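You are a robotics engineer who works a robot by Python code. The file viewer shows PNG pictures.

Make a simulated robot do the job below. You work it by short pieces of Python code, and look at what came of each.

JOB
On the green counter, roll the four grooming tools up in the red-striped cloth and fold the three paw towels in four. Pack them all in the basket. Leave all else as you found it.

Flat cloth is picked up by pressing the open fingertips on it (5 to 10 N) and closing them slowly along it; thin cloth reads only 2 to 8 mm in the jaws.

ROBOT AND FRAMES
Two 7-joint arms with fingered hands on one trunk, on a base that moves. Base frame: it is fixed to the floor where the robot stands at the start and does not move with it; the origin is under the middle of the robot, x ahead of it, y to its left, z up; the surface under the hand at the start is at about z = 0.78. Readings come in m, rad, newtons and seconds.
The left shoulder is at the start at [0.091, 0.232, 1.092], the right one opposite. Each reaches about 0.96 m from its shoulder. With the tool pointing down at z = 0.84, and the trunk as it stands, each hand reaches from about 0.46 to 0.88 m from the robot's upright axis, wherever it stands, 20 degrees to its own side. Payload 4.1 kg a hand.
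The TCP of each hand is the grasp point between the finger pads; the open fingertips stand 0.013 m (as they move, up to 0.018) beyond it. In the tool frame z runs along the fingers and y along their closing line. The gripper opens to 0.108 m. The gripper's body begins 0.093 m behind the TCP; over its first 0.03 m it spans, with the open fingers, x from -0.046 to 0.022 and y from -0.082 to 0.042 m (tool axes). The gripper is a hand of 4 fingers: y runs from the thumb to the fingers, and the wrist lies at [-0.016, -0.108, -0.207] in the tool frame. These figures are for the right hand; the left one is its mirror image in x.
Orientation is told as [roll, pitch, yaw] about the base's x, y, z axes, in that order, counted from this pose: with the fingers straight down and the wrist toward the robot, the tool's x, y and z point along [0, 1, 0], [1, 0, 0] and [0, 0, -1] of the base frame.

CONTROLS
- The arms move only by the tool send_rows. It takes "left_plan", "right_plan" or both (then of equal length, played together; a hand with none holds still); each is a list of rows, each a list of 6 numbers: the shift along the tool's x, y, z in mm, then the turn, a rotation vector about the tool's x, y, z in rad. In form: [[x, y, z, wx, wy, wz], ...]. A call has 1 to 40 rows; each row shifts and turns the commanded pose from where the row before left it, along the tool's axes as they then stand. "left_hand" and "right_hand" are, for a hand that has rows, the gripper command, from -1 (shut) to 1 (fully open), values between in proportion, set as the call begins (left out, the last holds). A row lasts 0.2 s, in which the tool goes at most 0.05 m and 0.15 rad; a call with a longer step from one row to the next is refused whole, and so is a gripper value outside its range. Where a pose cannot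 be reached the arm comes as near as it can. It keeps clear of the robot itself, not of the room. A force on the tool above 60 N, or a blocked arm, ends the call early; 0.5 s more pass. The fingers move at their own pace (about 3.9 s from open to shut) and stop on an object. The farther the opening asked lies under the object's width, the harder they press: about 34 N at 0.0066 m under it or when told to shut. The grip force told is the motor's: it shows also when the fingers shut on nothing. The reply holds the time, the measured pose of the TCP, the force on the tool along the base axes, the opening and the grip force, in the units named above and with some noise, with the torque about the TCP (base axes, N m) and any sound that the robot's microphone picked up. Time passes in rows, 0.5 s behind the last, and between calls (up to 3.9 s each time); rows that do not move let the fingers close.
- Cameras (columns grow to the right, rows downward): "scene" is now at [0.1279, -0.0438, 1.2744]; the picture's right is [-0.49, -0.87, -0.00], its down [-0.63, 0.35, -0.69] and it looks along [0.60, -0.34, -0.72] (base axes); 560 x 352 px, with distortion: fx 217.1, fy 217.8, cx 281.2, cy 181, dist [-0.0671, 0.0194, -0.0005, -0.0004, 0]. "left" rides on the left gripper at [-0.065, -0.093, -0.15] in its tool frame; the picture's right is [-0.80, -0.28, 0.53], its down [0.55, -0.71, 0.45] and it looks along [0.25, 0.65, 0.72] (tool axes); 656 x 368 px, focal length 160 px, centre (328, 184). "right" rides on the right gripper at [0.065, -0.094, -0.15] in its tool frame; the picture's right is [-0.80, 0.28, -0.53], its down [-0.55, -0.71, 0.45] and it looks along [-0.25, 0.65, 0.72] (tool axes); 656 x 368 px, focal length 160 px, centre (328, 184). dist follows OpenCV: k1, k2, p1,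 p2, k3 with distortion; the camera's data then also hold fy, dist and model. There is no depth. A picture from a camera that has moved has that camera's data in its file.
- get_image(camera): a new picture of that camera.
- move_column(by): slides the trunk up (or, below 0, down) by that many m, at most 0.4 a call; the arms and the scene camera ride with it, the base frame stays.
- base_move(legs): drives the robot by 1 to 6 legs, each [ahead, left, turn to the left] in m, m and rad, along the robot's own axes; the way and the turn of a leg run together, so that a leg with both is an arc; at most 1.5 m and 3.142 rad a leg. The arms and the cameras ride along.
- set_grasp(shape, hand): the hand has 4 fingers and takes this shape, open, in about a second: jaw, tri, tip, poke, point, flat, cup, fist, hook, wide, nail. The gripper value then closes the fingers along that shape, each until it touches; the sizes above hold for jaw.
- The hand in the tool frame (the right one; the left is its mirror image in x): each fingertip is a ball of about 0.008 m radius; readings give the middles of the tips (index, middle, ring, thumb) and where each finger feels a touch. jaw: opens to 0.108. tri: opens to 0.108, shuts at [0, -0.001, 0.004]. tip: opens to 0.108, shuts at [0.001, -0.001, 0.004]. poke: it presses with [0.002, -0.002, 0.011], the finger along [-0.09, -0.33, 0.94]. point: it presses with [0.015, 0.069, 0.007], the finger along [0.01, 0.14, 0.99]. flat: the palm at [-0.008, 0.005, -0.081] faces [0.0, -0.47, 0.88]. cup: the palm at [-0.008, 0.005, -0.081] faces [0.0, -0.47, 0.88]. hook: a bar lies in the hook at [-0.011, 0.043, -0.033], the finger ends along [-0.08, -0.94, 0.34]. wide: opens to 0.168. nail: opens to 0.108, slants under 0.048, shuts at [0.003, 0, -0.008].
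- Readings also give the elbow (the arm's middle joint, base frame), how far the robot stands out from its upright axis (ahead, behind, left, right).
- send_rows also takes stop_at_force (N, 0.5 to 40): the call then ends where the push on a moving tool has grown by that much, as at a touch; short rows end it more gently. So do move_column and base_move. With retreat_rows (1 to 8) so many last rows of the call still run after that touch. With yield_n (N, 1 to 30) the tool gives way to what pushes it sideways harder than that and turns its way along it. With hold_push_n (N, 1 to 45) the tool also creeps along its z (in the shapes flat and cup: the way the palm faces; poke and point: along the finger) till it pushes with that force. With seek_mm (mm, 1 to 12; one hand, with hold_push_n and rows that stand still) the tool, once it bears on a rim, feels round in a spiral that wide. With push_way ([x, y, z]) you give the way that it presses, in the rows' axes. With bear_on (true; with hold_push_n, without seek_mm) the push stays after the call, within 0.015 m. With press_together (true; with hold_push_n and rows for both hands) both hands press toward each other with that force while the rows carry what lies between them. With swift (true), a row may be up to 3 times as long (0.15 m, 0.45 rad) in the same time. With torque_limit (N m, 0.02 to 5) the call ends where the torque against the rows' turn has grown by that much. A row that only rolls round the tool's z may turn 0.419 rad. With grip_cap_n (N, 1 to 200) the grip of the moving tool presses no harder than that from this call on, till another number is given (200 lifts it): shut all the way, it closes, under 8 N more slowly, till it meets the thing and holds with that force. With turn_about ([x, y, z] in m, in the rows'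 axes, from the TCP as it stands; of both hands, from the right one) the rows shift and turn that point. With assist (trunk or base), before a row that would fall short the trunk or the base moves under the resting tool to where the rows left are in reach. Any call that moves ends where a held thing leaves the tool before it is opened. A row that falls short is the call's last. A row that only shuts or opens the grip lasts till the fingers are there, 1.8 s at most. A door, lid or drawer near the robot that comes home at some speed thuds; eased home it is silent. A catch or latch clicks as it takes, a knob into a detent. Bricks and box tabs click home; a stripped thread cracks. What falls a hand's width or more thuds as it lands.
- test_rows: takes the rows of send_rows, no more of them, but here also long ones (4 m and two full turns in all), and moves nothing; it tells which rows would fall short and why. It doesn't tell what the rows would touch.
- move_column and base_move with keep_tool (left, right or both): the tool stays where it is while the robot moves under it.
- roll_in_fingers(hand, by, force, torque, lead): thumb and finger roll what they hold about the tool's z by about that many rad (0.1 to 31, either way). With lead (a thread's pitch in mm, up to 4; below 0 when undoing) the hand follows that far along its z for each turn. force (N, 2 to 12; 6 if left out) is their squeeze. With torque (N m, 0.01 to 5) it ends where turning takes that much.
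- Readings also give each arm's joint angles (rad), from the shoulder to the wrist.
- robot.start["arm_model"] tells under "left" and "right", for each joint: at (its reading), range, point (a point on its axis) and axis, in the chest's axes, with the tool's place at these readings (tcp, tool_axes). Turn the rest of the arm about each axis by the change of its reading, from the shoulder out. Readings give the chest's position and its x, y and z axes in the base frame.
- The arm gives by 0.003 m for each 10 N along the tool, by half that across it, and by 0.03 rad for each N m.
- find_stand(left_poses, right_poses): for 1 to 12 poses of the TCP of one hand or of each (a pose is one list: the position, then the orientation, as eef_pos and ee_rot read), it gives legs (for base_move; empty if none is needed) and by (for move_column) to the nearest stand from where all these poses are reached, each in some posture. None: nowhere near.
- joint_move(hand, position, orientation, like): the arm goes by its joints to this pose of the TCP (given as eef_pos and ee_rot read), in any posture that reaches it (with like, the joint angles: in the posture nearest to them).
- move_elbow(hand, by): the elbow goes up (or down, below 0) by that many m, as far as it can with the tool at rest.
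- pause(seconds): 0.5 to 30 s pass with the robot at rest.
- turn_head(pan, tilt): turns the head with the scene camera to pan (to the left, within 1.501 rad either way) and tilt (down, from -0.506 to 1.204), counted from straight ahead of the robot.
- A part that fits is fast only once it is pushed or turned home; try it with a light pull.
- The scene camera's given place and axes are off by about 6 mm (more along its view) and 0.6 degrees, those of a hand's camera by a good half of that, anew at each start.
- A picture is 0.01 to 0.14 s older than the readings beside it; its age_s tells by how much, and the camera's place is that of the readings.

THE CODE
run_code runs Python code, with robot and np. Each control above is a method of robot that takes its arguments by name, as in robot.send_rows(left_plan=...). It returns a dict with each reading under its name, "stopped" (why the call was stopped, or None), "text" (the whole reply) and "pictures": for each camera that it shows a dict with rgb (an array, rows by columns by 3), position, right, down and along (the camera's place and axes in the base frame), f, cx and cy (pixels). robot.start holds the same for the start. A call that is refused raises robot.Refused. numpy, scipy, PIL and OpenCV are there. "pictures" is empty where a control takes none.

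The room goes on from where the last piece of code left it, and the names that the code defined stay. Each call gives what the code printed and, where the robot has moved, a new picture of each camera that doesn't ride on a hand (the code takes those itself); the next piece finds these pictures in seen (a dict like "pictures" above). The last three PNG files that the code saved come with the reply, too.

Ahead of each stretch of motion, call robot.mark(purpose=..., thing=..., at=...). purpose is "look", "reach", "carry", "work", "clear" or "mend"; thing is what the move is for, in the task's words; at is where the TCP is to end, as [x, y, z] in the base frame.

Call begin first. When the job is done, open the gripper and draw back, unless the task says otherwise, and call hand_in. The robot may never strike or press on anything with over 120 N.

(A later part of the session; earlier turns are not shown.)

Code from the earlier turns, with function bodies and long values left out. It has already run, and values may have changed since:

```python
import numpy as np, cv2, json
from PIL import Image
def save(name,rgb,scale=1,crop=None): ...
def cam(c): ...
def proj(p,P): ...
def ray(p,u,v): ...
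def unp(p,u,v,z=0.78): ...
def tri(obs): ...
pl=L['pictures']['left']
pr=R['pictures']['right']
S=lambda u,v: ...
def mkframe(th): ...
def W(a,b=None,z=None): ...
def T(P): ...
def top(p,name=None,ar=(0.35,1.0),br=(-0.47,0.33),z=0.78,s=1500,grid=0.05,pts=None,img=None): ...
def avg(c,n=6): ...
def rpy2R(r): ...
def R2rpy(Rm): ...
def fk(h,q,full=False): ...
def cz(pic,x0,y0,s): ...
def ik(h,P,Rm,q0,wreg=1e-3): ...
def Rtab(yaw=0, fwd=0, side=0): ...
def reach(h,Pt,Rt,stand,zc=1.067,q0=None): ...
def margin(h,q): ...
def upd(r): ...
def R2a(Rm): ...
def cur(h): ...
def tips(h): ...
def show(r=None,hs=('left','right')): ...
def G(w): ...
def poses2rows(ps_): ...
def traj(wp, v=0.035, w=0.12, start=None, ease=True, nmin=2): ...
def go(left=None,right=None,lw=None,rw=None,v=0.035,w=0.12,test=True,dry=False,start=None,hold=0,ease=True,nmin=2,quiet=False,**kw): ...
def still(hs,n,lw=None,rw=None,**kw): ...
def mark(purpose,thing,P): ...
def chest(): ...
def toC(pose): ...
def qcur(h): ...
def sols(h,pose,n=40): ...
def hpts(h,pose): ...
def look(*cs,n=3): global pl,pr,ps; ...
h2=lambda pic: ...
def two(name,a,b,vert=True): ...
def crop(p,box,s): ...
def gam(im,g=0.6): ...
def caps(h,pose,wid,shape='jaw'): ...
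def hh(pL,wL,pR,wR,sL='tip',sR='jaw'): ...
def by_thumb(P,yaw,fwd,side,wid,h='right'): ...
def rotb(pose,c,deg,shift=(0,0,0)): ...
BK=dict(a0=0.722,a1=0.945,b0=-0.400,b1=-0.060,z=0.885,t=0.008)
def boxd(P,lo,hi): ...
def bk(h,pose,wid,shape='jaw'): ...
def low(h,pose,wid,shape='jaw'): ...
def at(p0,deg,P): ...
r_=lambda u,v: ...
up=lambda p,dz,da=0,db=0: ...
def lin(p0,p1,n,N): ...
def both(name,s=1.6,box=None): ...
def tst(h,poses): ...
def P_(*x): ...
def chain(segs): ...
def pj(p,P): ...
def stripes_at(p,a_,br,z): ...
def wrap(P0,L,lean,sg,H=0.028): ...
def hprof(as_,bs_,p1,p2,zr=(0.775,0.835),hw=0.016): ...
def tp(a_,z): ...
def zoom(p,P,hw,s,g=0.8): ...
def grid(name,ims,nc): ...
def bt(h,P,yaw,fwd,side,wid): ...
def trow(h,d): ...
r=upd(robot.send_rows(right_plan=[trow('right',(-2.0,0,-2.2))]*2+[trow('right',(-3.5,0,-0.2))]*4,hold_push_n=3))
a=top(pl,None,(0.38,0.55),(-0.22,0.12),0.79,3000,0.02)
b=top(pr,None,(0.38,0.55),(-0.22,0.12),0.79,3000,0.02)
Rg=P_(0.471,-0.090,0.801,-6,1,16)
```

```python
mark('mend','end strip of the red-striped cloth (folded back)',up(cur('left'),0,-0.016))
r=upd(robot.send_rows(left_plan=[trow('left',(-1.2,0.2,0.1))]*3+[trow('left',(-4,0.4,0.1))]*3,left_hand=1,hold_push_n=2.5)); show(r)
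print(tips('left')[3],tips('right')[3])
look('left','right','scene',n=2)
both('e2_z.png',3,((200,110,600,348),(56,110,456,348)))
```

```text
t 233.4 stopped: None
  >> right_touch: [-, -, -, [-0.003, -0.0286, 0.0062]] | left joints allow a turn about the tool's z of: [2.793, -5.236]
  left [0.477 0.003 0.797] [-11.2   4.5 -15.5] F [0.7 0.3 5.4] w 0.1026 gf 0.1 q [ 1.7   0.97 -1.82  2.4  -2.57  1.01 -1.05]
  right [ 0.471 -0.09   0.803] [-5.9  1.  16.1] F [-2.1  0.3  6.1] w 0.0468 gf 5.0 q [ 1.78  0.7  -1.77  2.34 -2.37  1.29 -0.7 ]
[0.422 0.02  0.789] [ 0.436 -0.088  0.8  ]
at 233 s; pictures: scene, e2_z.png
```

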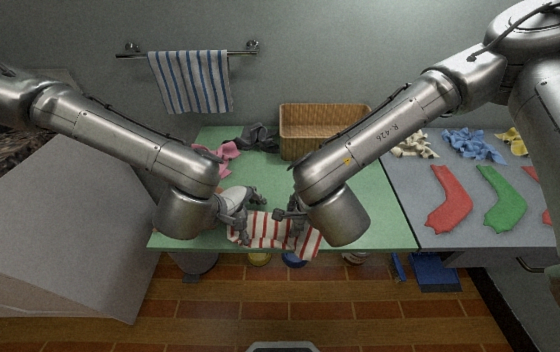

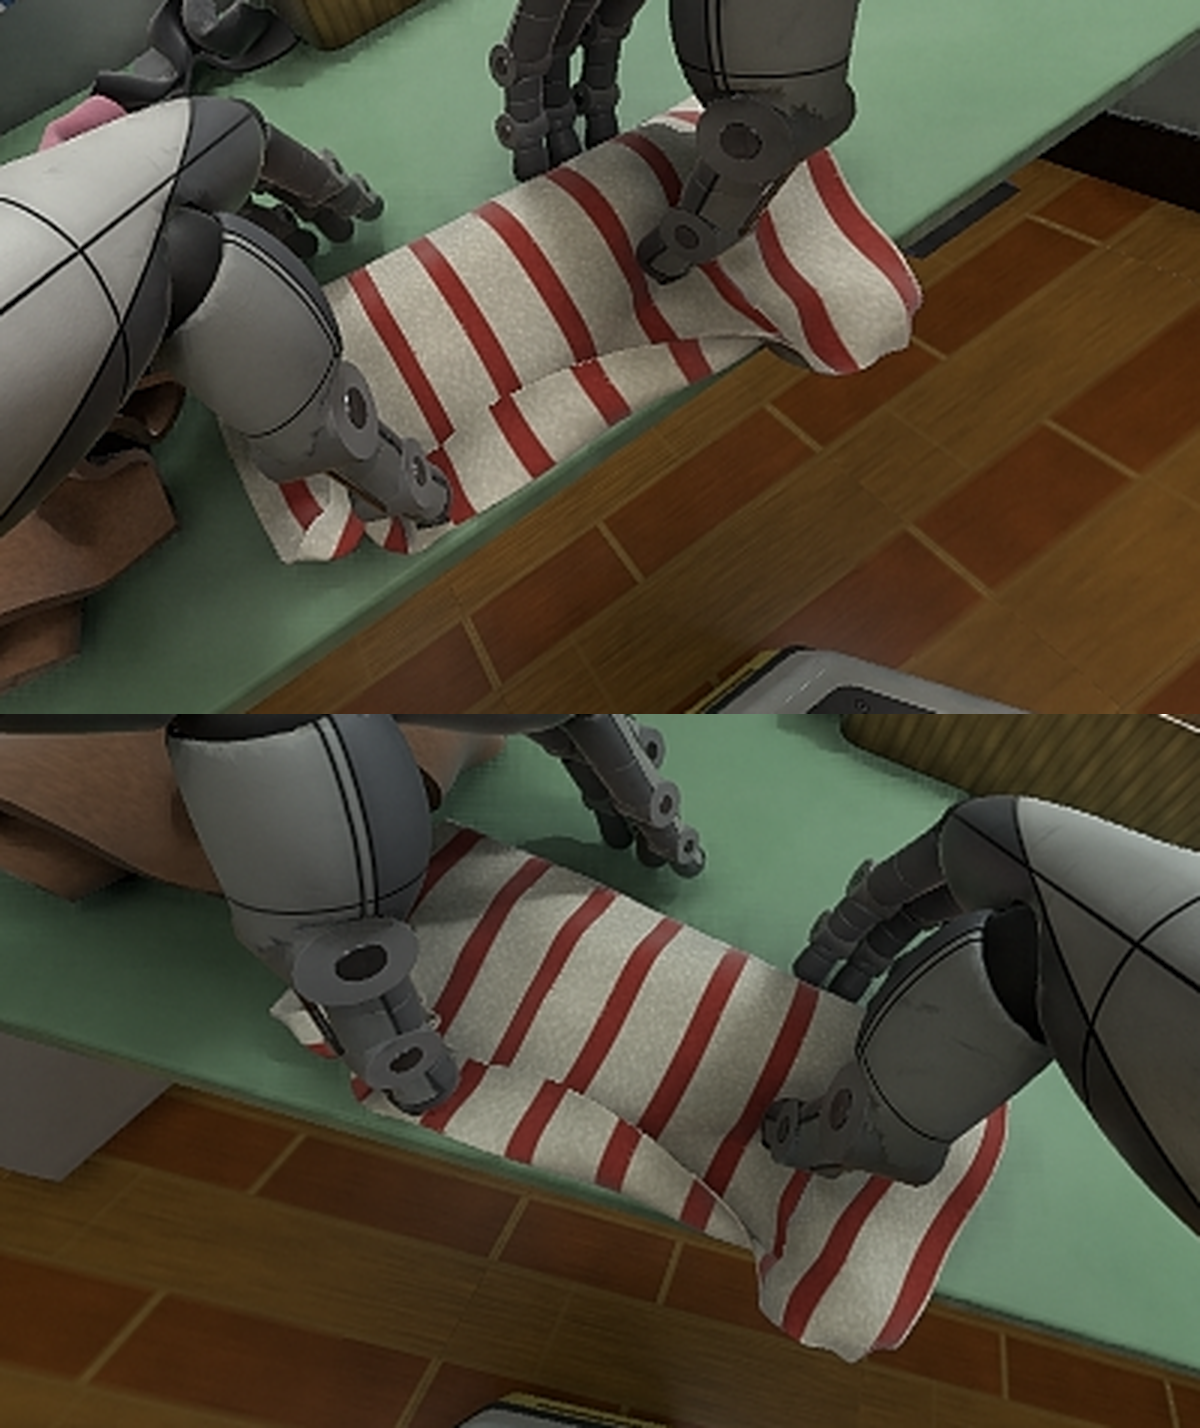

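```python
look('left','right',n=5)
print(T(np.array(pl['position'])),T(np.array(pr['position'])))
grid('e3_z.png',[zoom(pl,(0.425,-0.025,0.79),70,7),zoom(pr,(0.425,-0.025,0.79),70,7)],2)
a=top(pl,None,(0.37,0.54),(-0.22,0.12),0.785,3000,0.02)
b=top(pr,None,(0.37,0.54),(-0.22,0.12),0.785,3000,0.02)
Image.fromarray(np.vstack([a,b])).save('e3_t.png')
```

```text
[0.369 0.001 0.951] [ 0.378 -0.058  0.965]
at 233 s; pictures: e3_z.png, e3_t.png
```

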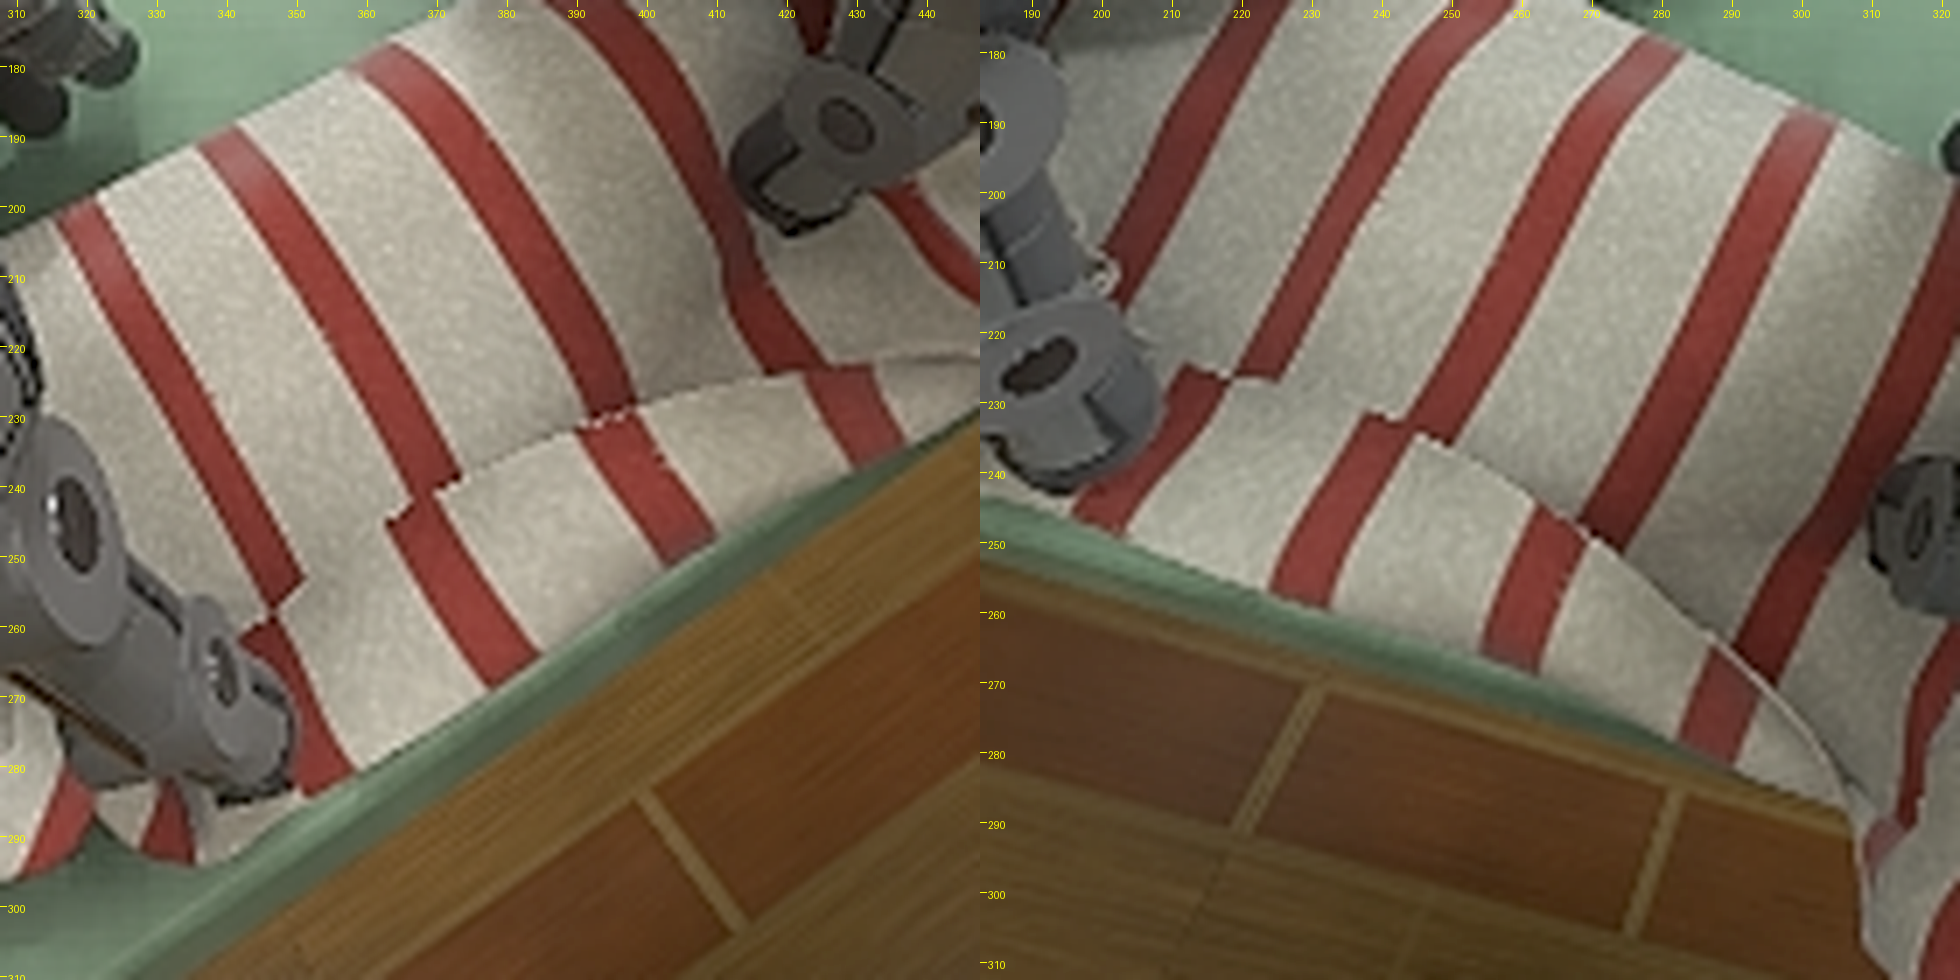

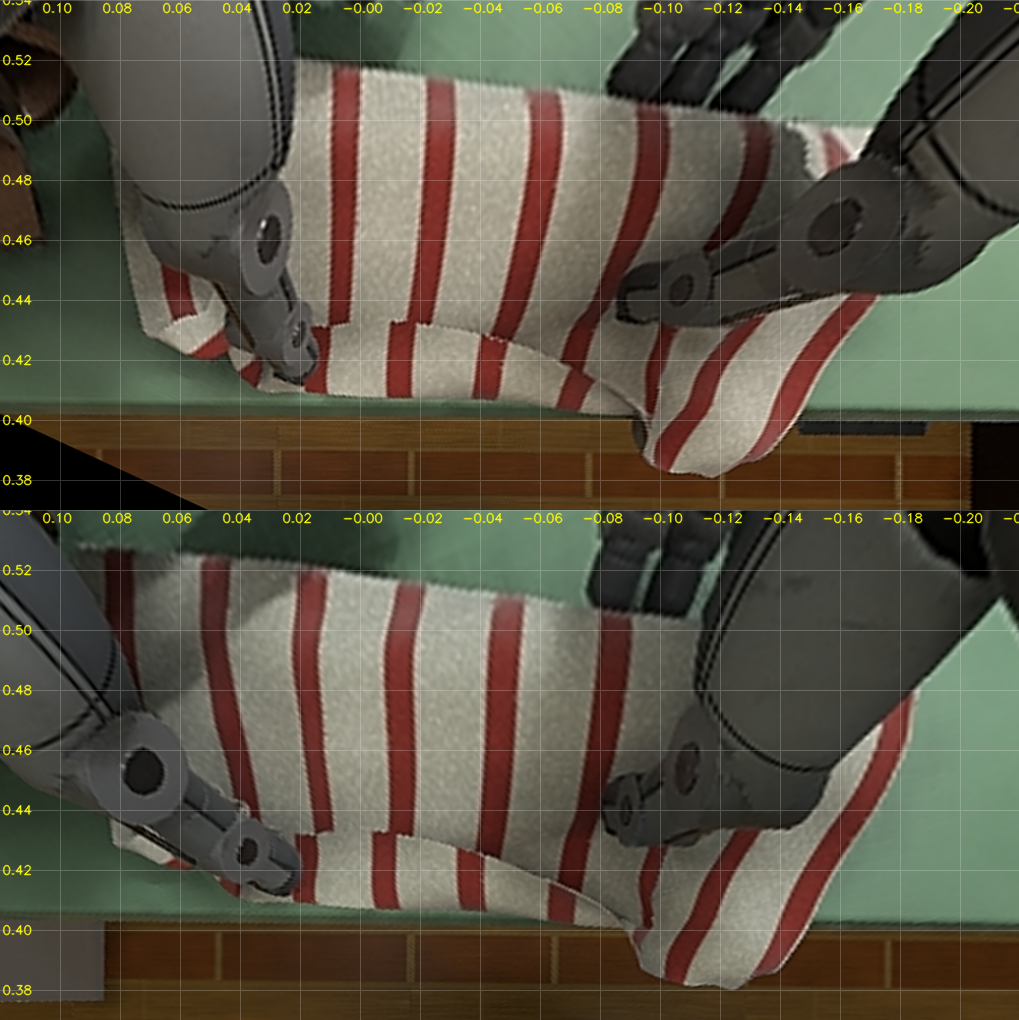

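```python
mark('mend','end strip of the red-striped cloth (folded back)',up(cur('left'),0.006,-0.018,0.008))
r=upd(robot.send_rows(left_plan=[trow('left',(-3.4,1.2,0.0))]*5,hold_push_n=2.5)); show(r,['left'])
print(tips('left'))
look('left','right','scene',n=2)
both('e4_z.png',3,((200,110,600,348),(56,110,456,348)))
```

```text
t 234.9 stopped: None
  >> right_touch: [-, -, -, [-0.0035, -0.0294, 0.0061]] | left joints allow a turn about the tool's z of: [2.793, -5.236]
  left [0.46  0.009 0.798] [-11.    4.7 -15.5] F [-0.1 -2.9  4.8] w 0.1012 gf 0.0 q [ 1.68  0.98 -1.8   2.46 -2.6   1.06 -1.02]
[[ 0.519 -0.012  0.801]
 [ 0.523  0.006  0.797]
 [ 0.527  0.023  0.794]
 [ 0.409  0.024  0.79 ]]
at 240 s; pictures: scene, e4_z.png
```

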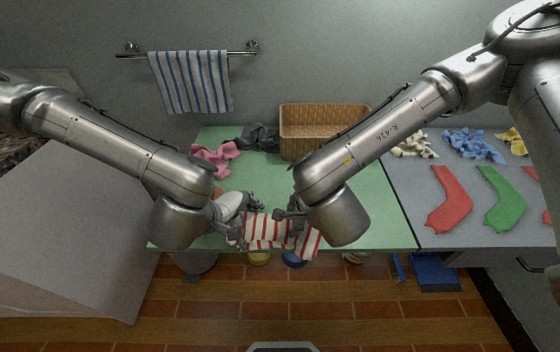

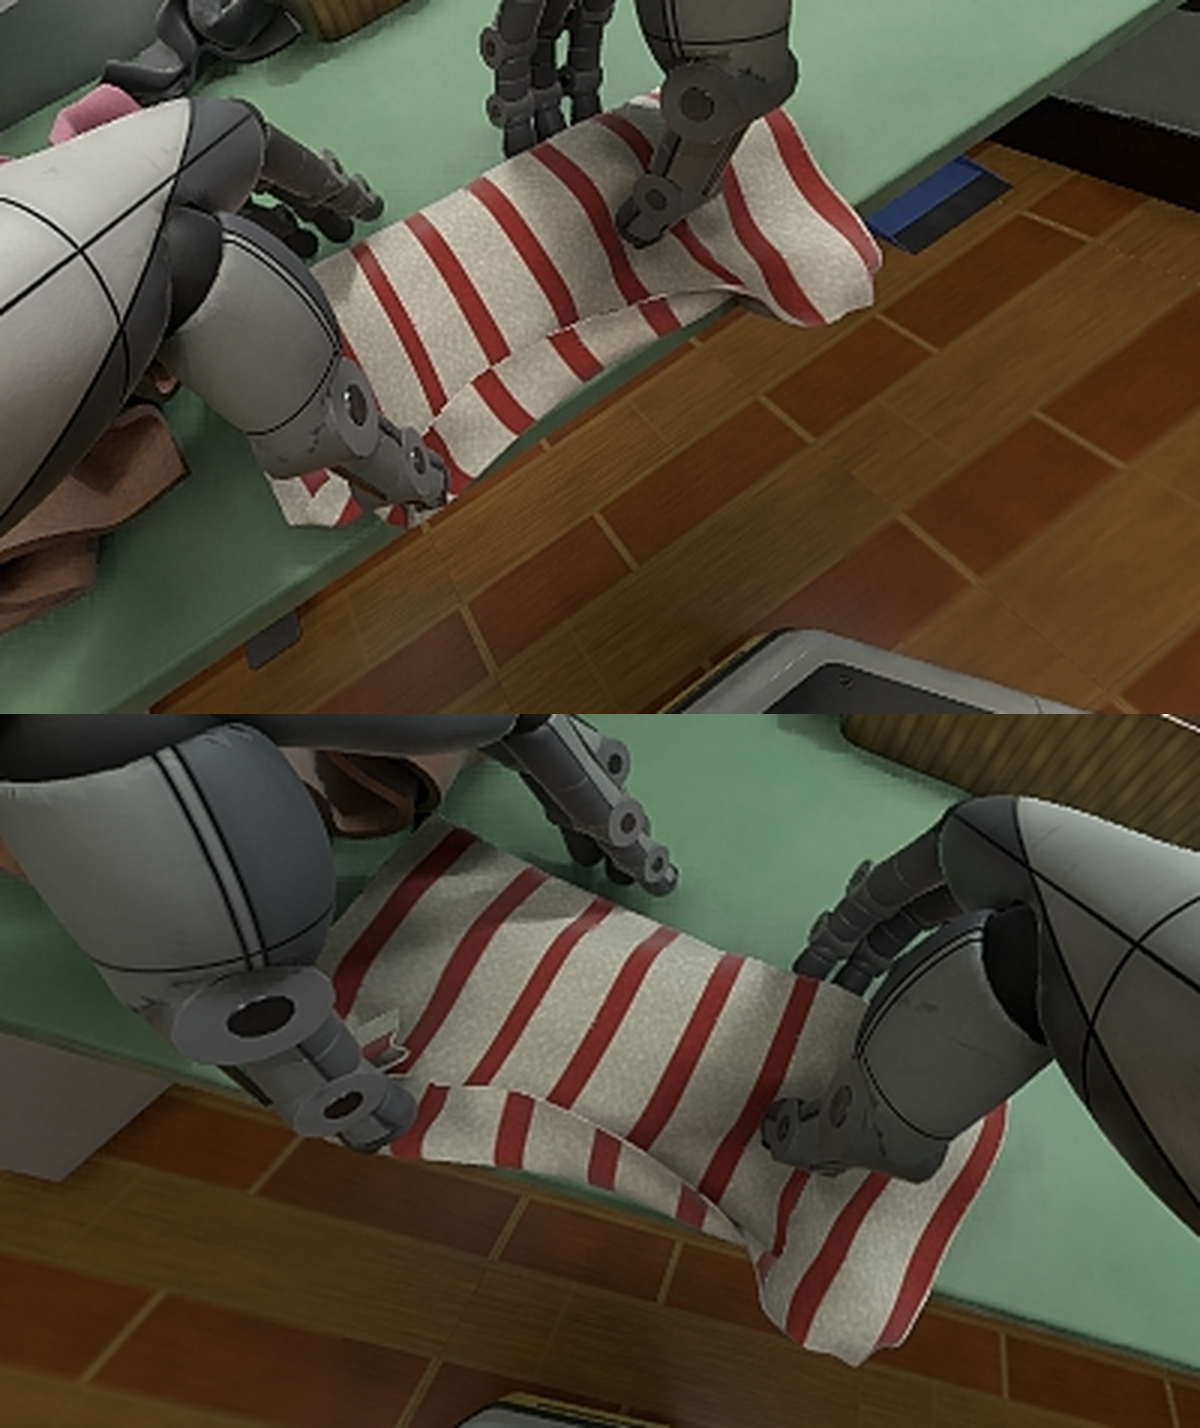

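```python
wl=0.104
path=[bt('left',(0.403,0.024,0.797),-10,2,-16,wl),bt('left',(0.410,0.018,0.817),-8,-3,-17,wl),bt('left',(0.438,0.000,0.815),-6,-4,-19,wl),bt('left',(0.444,-0.003,0.801),-6,0,-19,wl)]
print([hh(p,wl,cur('right'),0.047,'jaw','jaw')[0].item() for p in path],[low('left',p,wl) for p in path])
mark('reach','roll of red-striped cloth',path[-1])
go(left=path,v=0.009)
print(tips('left'))
look('left','right','scene',n=2)
both('e5_z.png',3,((200,110,600,348),(56,110,456,348)))
```

```text
[0.0306, 0.0241, 0.0262, 0.0174] [0.7844, 0.7935, 0.7887, 0.7831]
t 243.1 stopped: None
  >> right_touch: [-, -, -, [-0.0024, -0.0283, 0.0053]] | left joints allow a turn about the tool's z of: [2.967, -6.283]
  left [ 0.503 -0.013  0.804] [ -5.9   0.5 -19.1] F [-0.9 -1.7  0. ] w 0.108 gf 0.1 q [ 1.71  0.95 -1.8   2.29 -2.44  0.93 -1.03]
[[ 0.564 -0.029  0.803]
 [ 0.566 -0.01   0.798]
 [ 0.568  0.007  0.796]
 [ 0.443  0.     0.799]]
at 248 s; pictures: scene, e5_z.png
```

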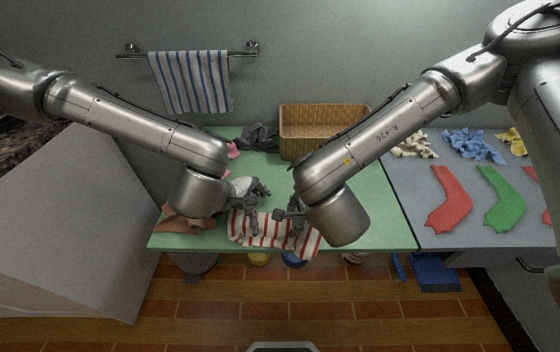

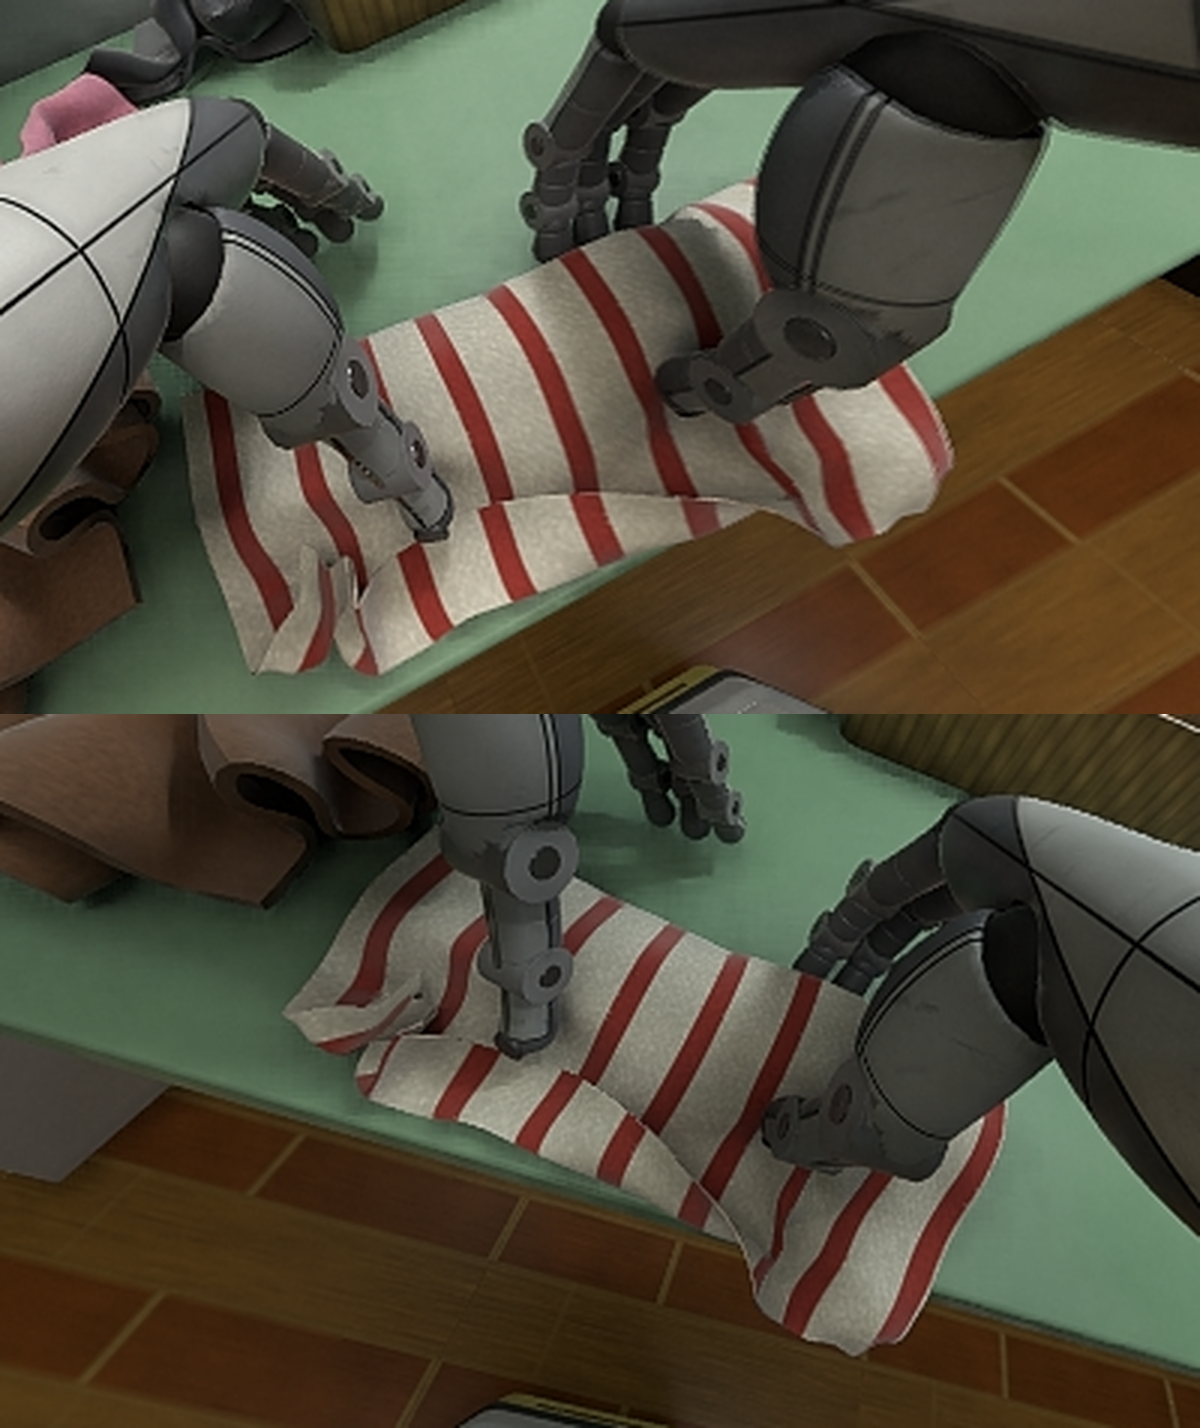

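```python
wl=0.108
path=[bt('left',(0.450,-0.004,0.7975),-6,2,-19,wl),bt('left',(0.449,-0.006,0.7915),-6,4,-19,wl),bt('left',(0.435,-0.004,0.792),-6,4,-19,wl),bt('left',(0.422,0.0,0.7925),-6,4,-18,wl)]
print([hh(p,wl,cur('right'),0.047,'jaw','jaw')[0].item() for p in path],[low('left',p,wl) for p in path])
mark('mend','end strip of the red-striped cloth (folded back)',path[-1])
go(left=path,v=0.006)
print(tips('left'))
look('left','right','scene',n=2)
both('e6_z.png',3,((200,110,600,348),(56,110,456,348)))
```

```text
[0.0168, 0.0113, 0.0091, 0.0091] [0.7839, 0.7822, 0.7827, 0.7836]
t 251.3 stopped: None
  >> right_touch: [-, [-0.01, 0.0225, 0.0063], -, [-0.0026, -0.0276, 0.0063]] | left joints allow a turn about the tool's z of: [2.793, -5.236]
  left [ 0.482 -0.011  0.802] [ -5.9   3.9 -18.2] F [-0.2 -2.1 -0.7] w 0.1055 gf 0.1 q [ 1.67  0.93 -1.76  2.39 -2.55  1.08 -0.97]
[[ 0.543 -0.027  0.805]
 [ 0.544 -0.008  0.8  ]
 [ 0.548  0.009  0.798]
 [ 0.423  0.002  0.793]]
at 256 s; pictures: scene, e6_z.png
```

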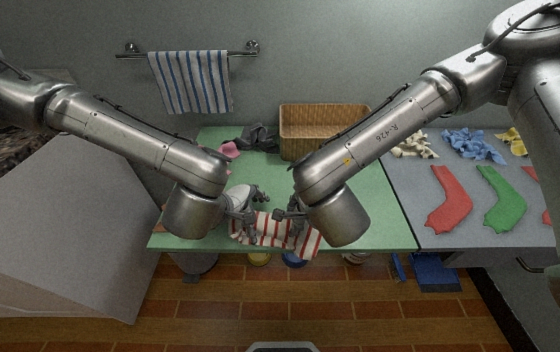

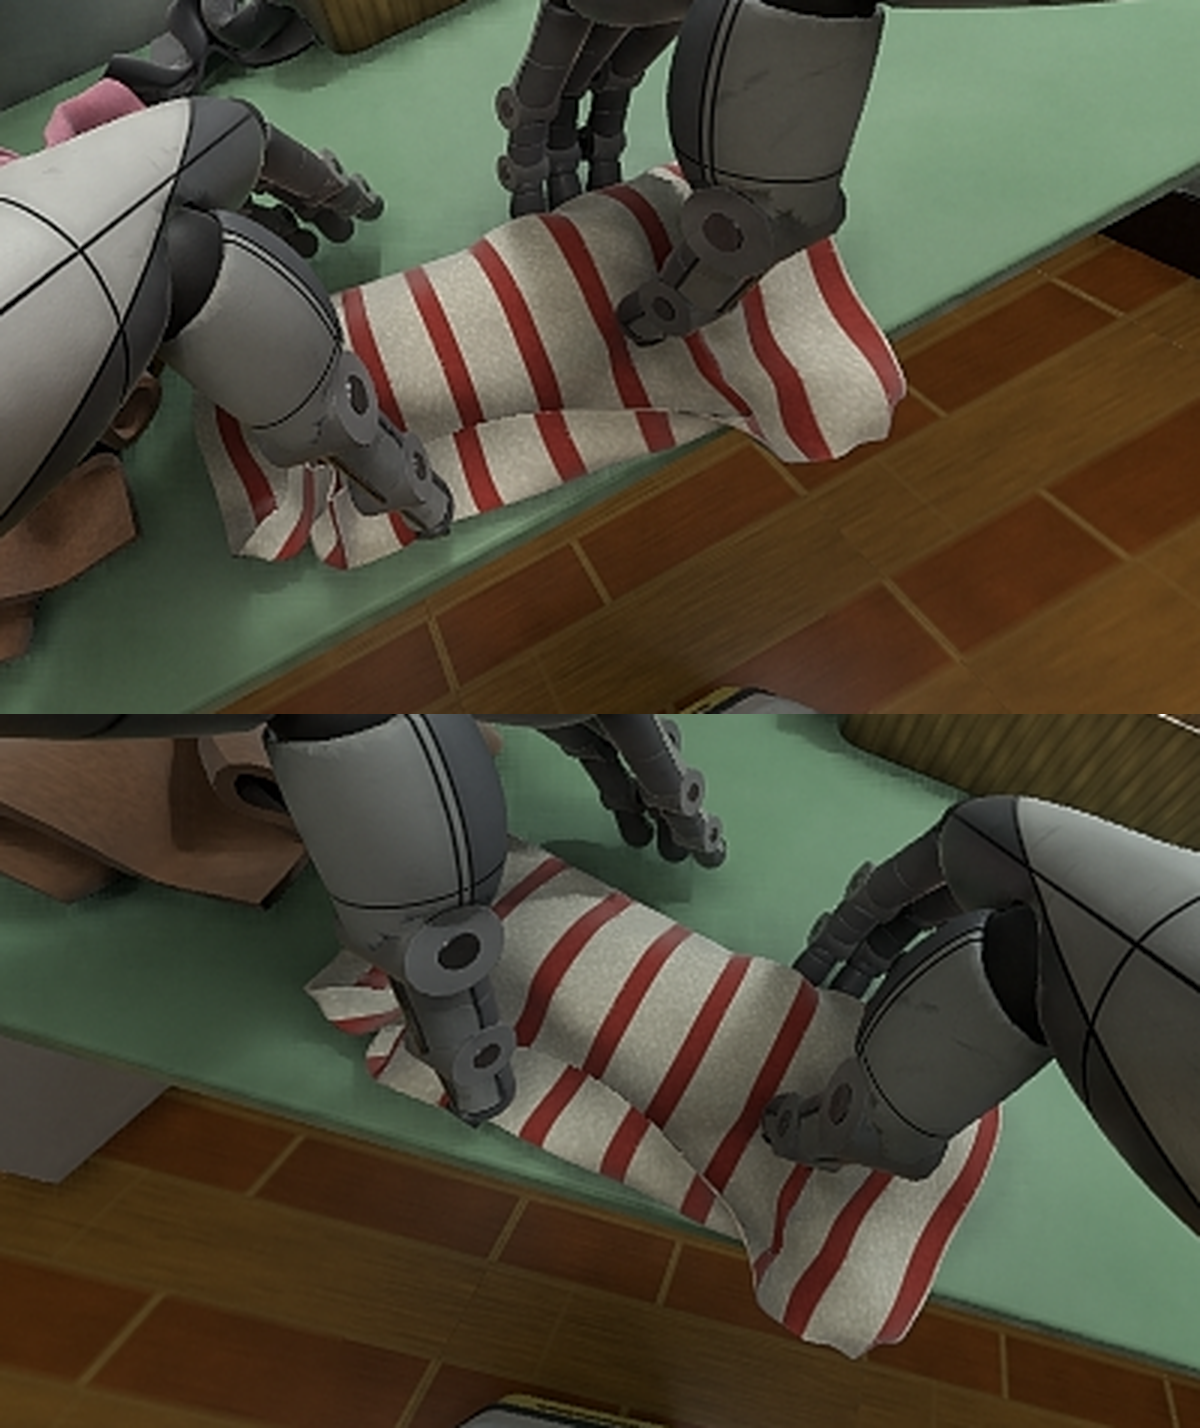

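```python
look('left','right','scene',n=6)
print(T(np.array(pl['position'])),T(np.array(pr['position'])))
grid('e7_z.png',[zoom(pl,(0.435,0.04,0.795),45,10),zoom(pr,(0.435,0.04,0.795),45,10)],2)
a=top(pl,None,(0.39,0.50),(-0.04,0.12),0.795,5000,0.01)
b=top(pr,None,(0.39,0.50),(-0.04,0.12),0.795,5000,0.01)
Image.fromarray(np.hstack([a,b])).save('e7_t.png')
```

```text
[ 0.377 -0.015  0.958] [ 0.378 -0.058  0.965]
at 269 s; pictures: e7_z.png, e7_t.png
```

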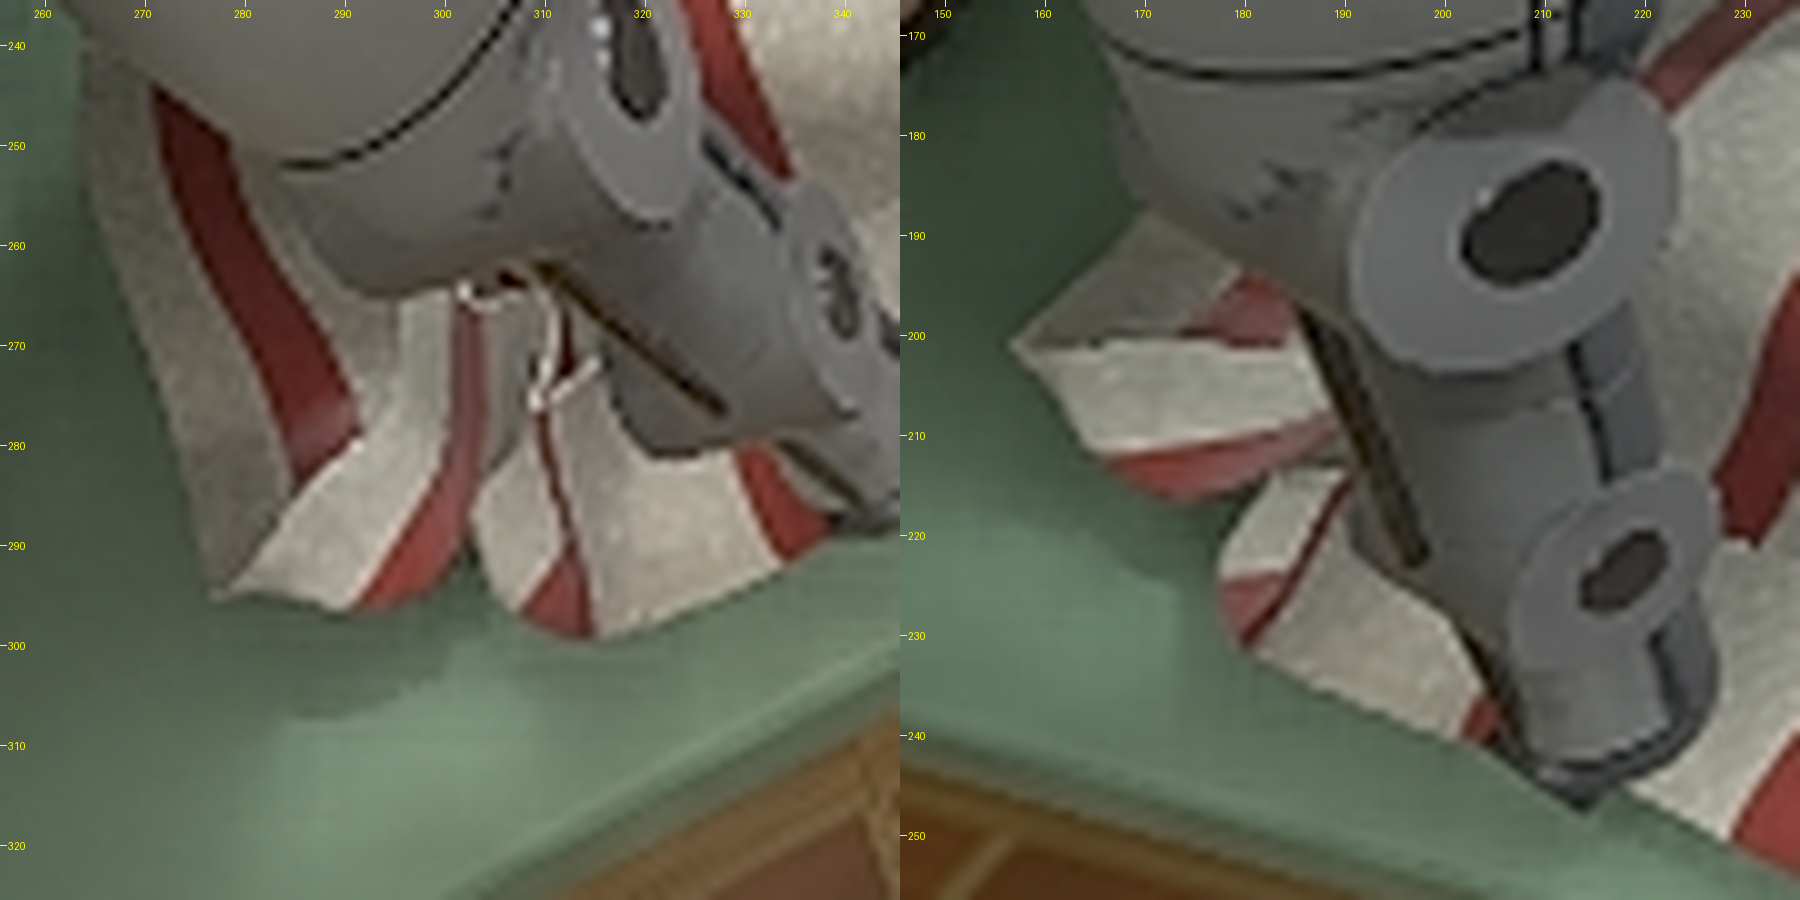

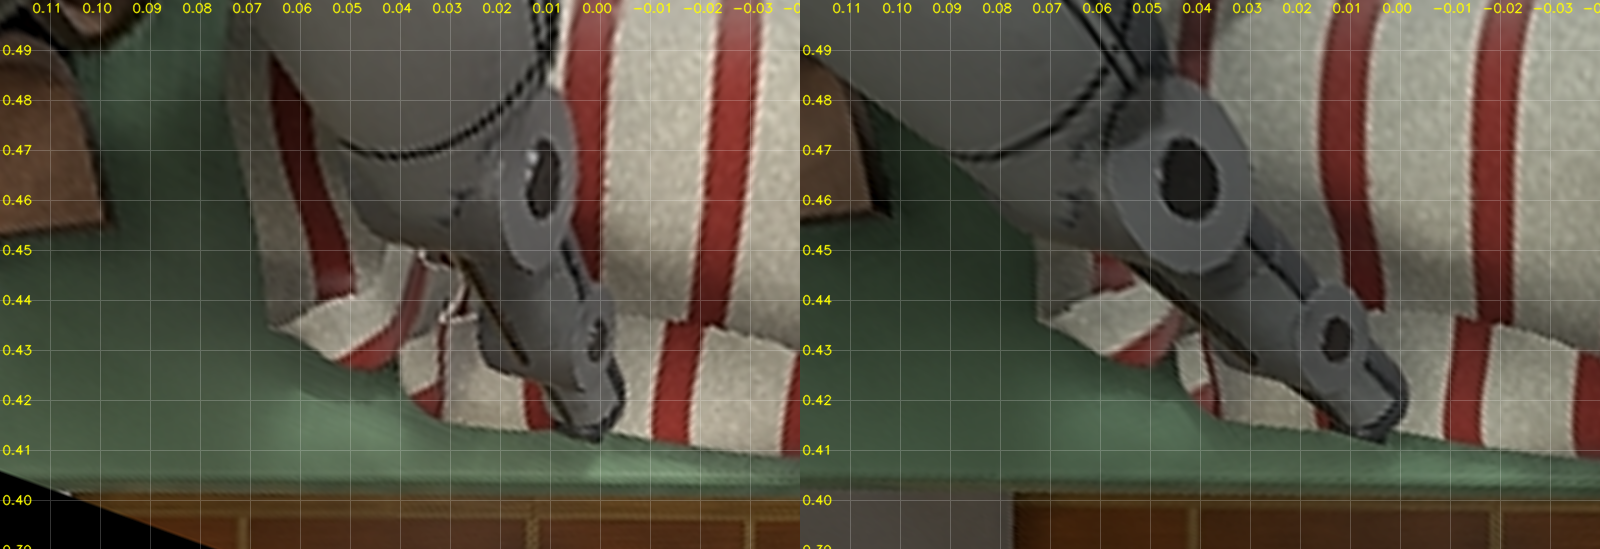

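```python
wl=0.106
path=[bt('left',(0.421,0.006,0.812),-6,2,-17,wl),bt('left',(0.445,0.022,0.824),-6,-2,-15,wl),bt('left',(0.467,0.031,0.815),-6,-2,-13,wl),bt('left',(0.466,0.031,0.796),-6,2,-13,wl),bt('left',(0.445,0.032,0.7935),-6,3,-13,wl),bt('left',(0.425,0.035,0.794),-6,3,-13,wl)]
print([hh(p,wl,cur('right'),0.047,'jaw','jaw')[0].item() for p in path],[low('left',p,wl) for p in path])
mark('mend','end strip of the red-striped cloth (folded back)',path[-1])
go(left=path,v=[0.01,0.01,0.01,0.007,0.007,0.007])
print(tips('left'))
look('left','right',n=1)
both('e8_z.png',3,((200,110,600,348),(56,110,456,348)))
```

```text
[0.0115, 0.0366, 0.0486, 0.0372, 0.0283, 0.0287] [0.7991, 0.8033, 0.7951, 0.7846, 0.7842, 0.7847]
t 272.6 stopped: None
  >> right_touch: [-, [-0.0103, 0.0221, 0.0063], -, [-0.0011, -0.0268, 0.0051]] | left joints allow a turn about the tool's z of: [2.793, -5.236]
  left [0.485 0.025 0.801] [ -6.    2.9 -13.1] F [-0.3 -0.3 -1.1] w 0.1055 gf 0.1 q [ 1.72  0.99 -1.82  2.39 -2.49  1.05 -1.05]
[[0.546 0.009 0.802]
 [0.548 0.028 0.799]
 [0.551 0.045 0.799]
 [0.426 0.038 0.794]]
at 274 s; pictures: scene, e8_z.png
```

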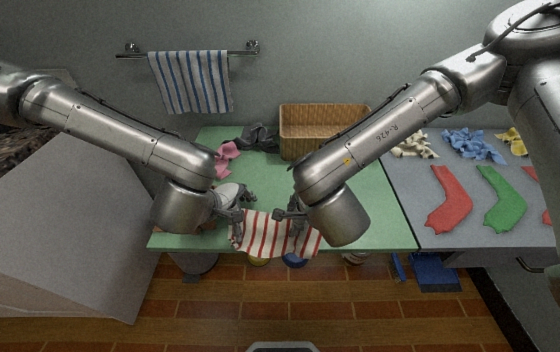

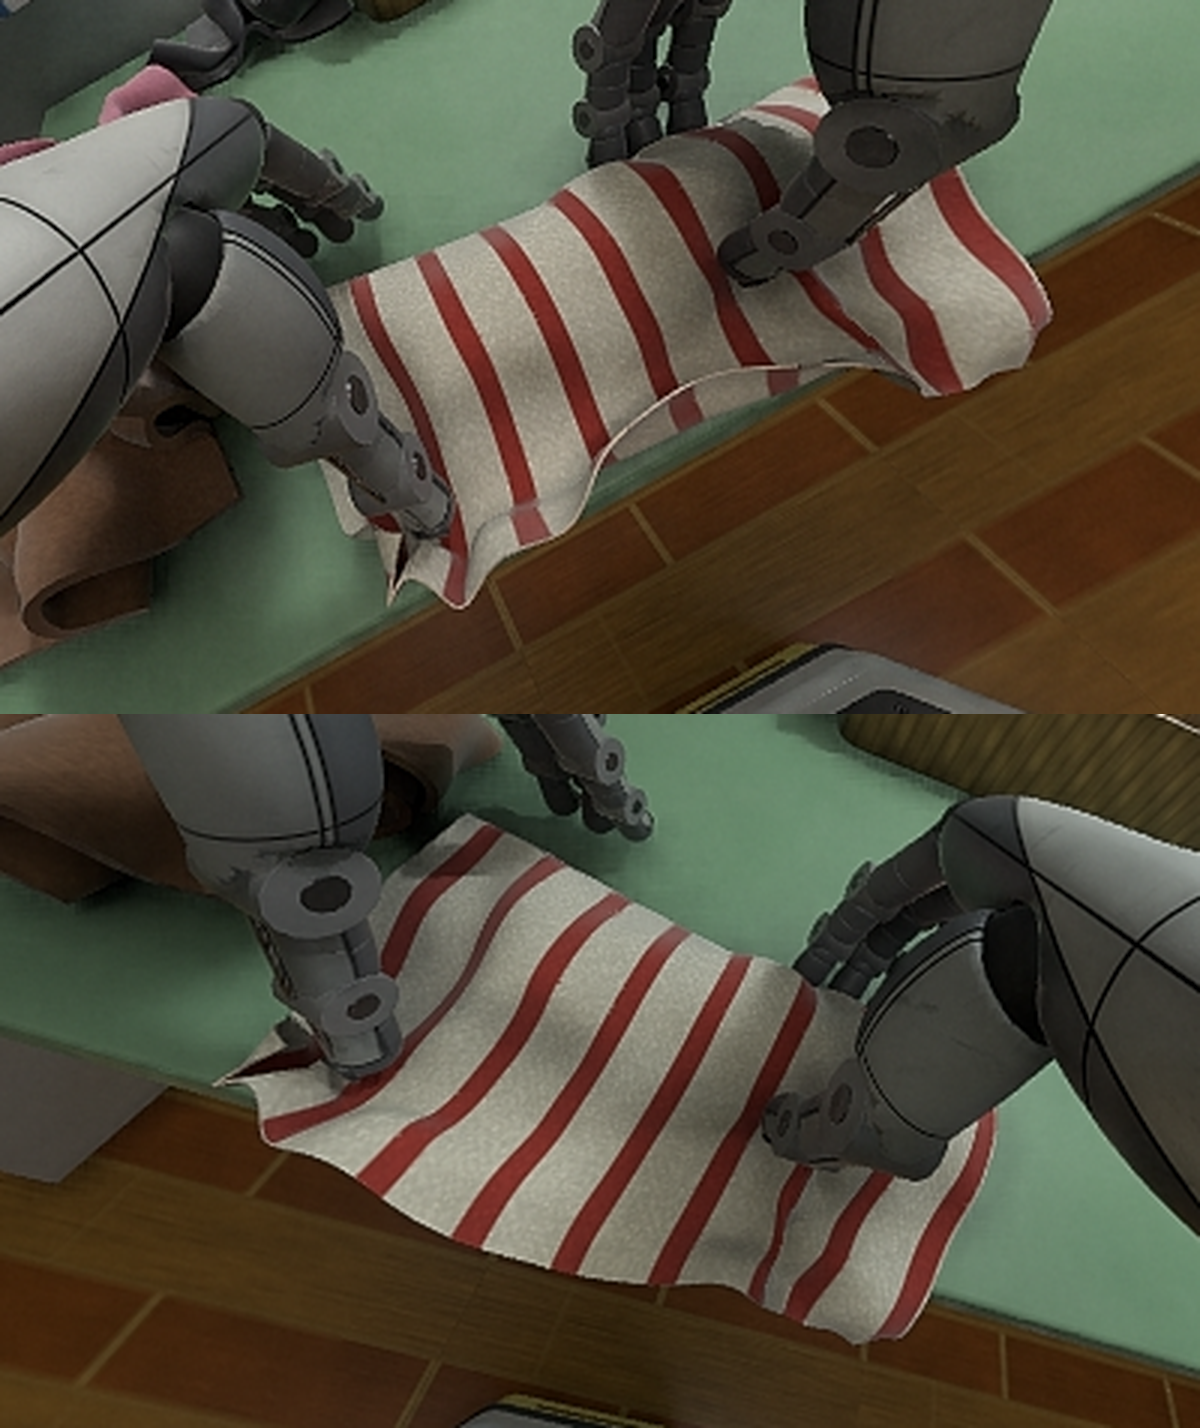

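```python
wl=0.106
Lg=P_(0.488,0.001,0.801,-6,2,-16)
path=[bt('left',(0.411,0.044,0.7935),-6,4,-13,wl),bt('left',(0.409,0.040,0.804),-6,3,-14,wl),bt('left',(0.420,0.018,0.806),-6,0,-16,wl),up(Lg,0.003)]
print([hh(p,wl,cur('right'),0.047,'jaw','jaw')[0].item() for p in path],[low('left',p,wl) for p in path])
mark('reach','roll of red-striped cloth',Lg)
go(left=path,v=[0.007,0.008,0.01,0.008])
print(tips('left'))
look('left','right',n=1)
both('e9_z.png',3,((200,110,600,348),(56,110,456,348)))
a=top(pl,None,(0.36,0.55),(-0.22,0.12),0.79,3000,0.02)
b=top(pr,None,(0.36,0.55),(-0.22,0.12),0.79,3000,0.02)
Image.fromarray(np.vstack([a,b])).save('e9_t.png')
print(BK)
```

```text
[0.0395, 0.0367, 0.0202, 0.0142] [0.7856, 0.7944, 0.7892, 0.7851]
t 276.4 stopped: None
  >> right_touch: [-, [-0.0098, 0.0223, 0.0066], -, [-0.0011, -0.0275, 0.0051]] | left joints allow a turn about the tool's z of: [2.967, -6.283]
  left [0.487 0.001 0.804] [ -5.9   2.3 -16.1] F [-2.3 -1.2 -0.9] w 0.1055 gf 0.1 q [ 1.72  0.96 -1.8   2.37 -2.48  1.03 -1.02]
[[ 0.548 -0.014  0.804]
 [ 0.55   0.004  0.8  ]
 [ 0.553  0.022  0.799]
 [ 0.428  0.015  0.797]]
{'a0': 0.722, 'a1': 0.945, 'b0': -0.4, 'b1': -0.06, 'z': 0.885, 't': 0.008}
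at 277 s; pictures: scene, e9_z.png, e9_t.png
```

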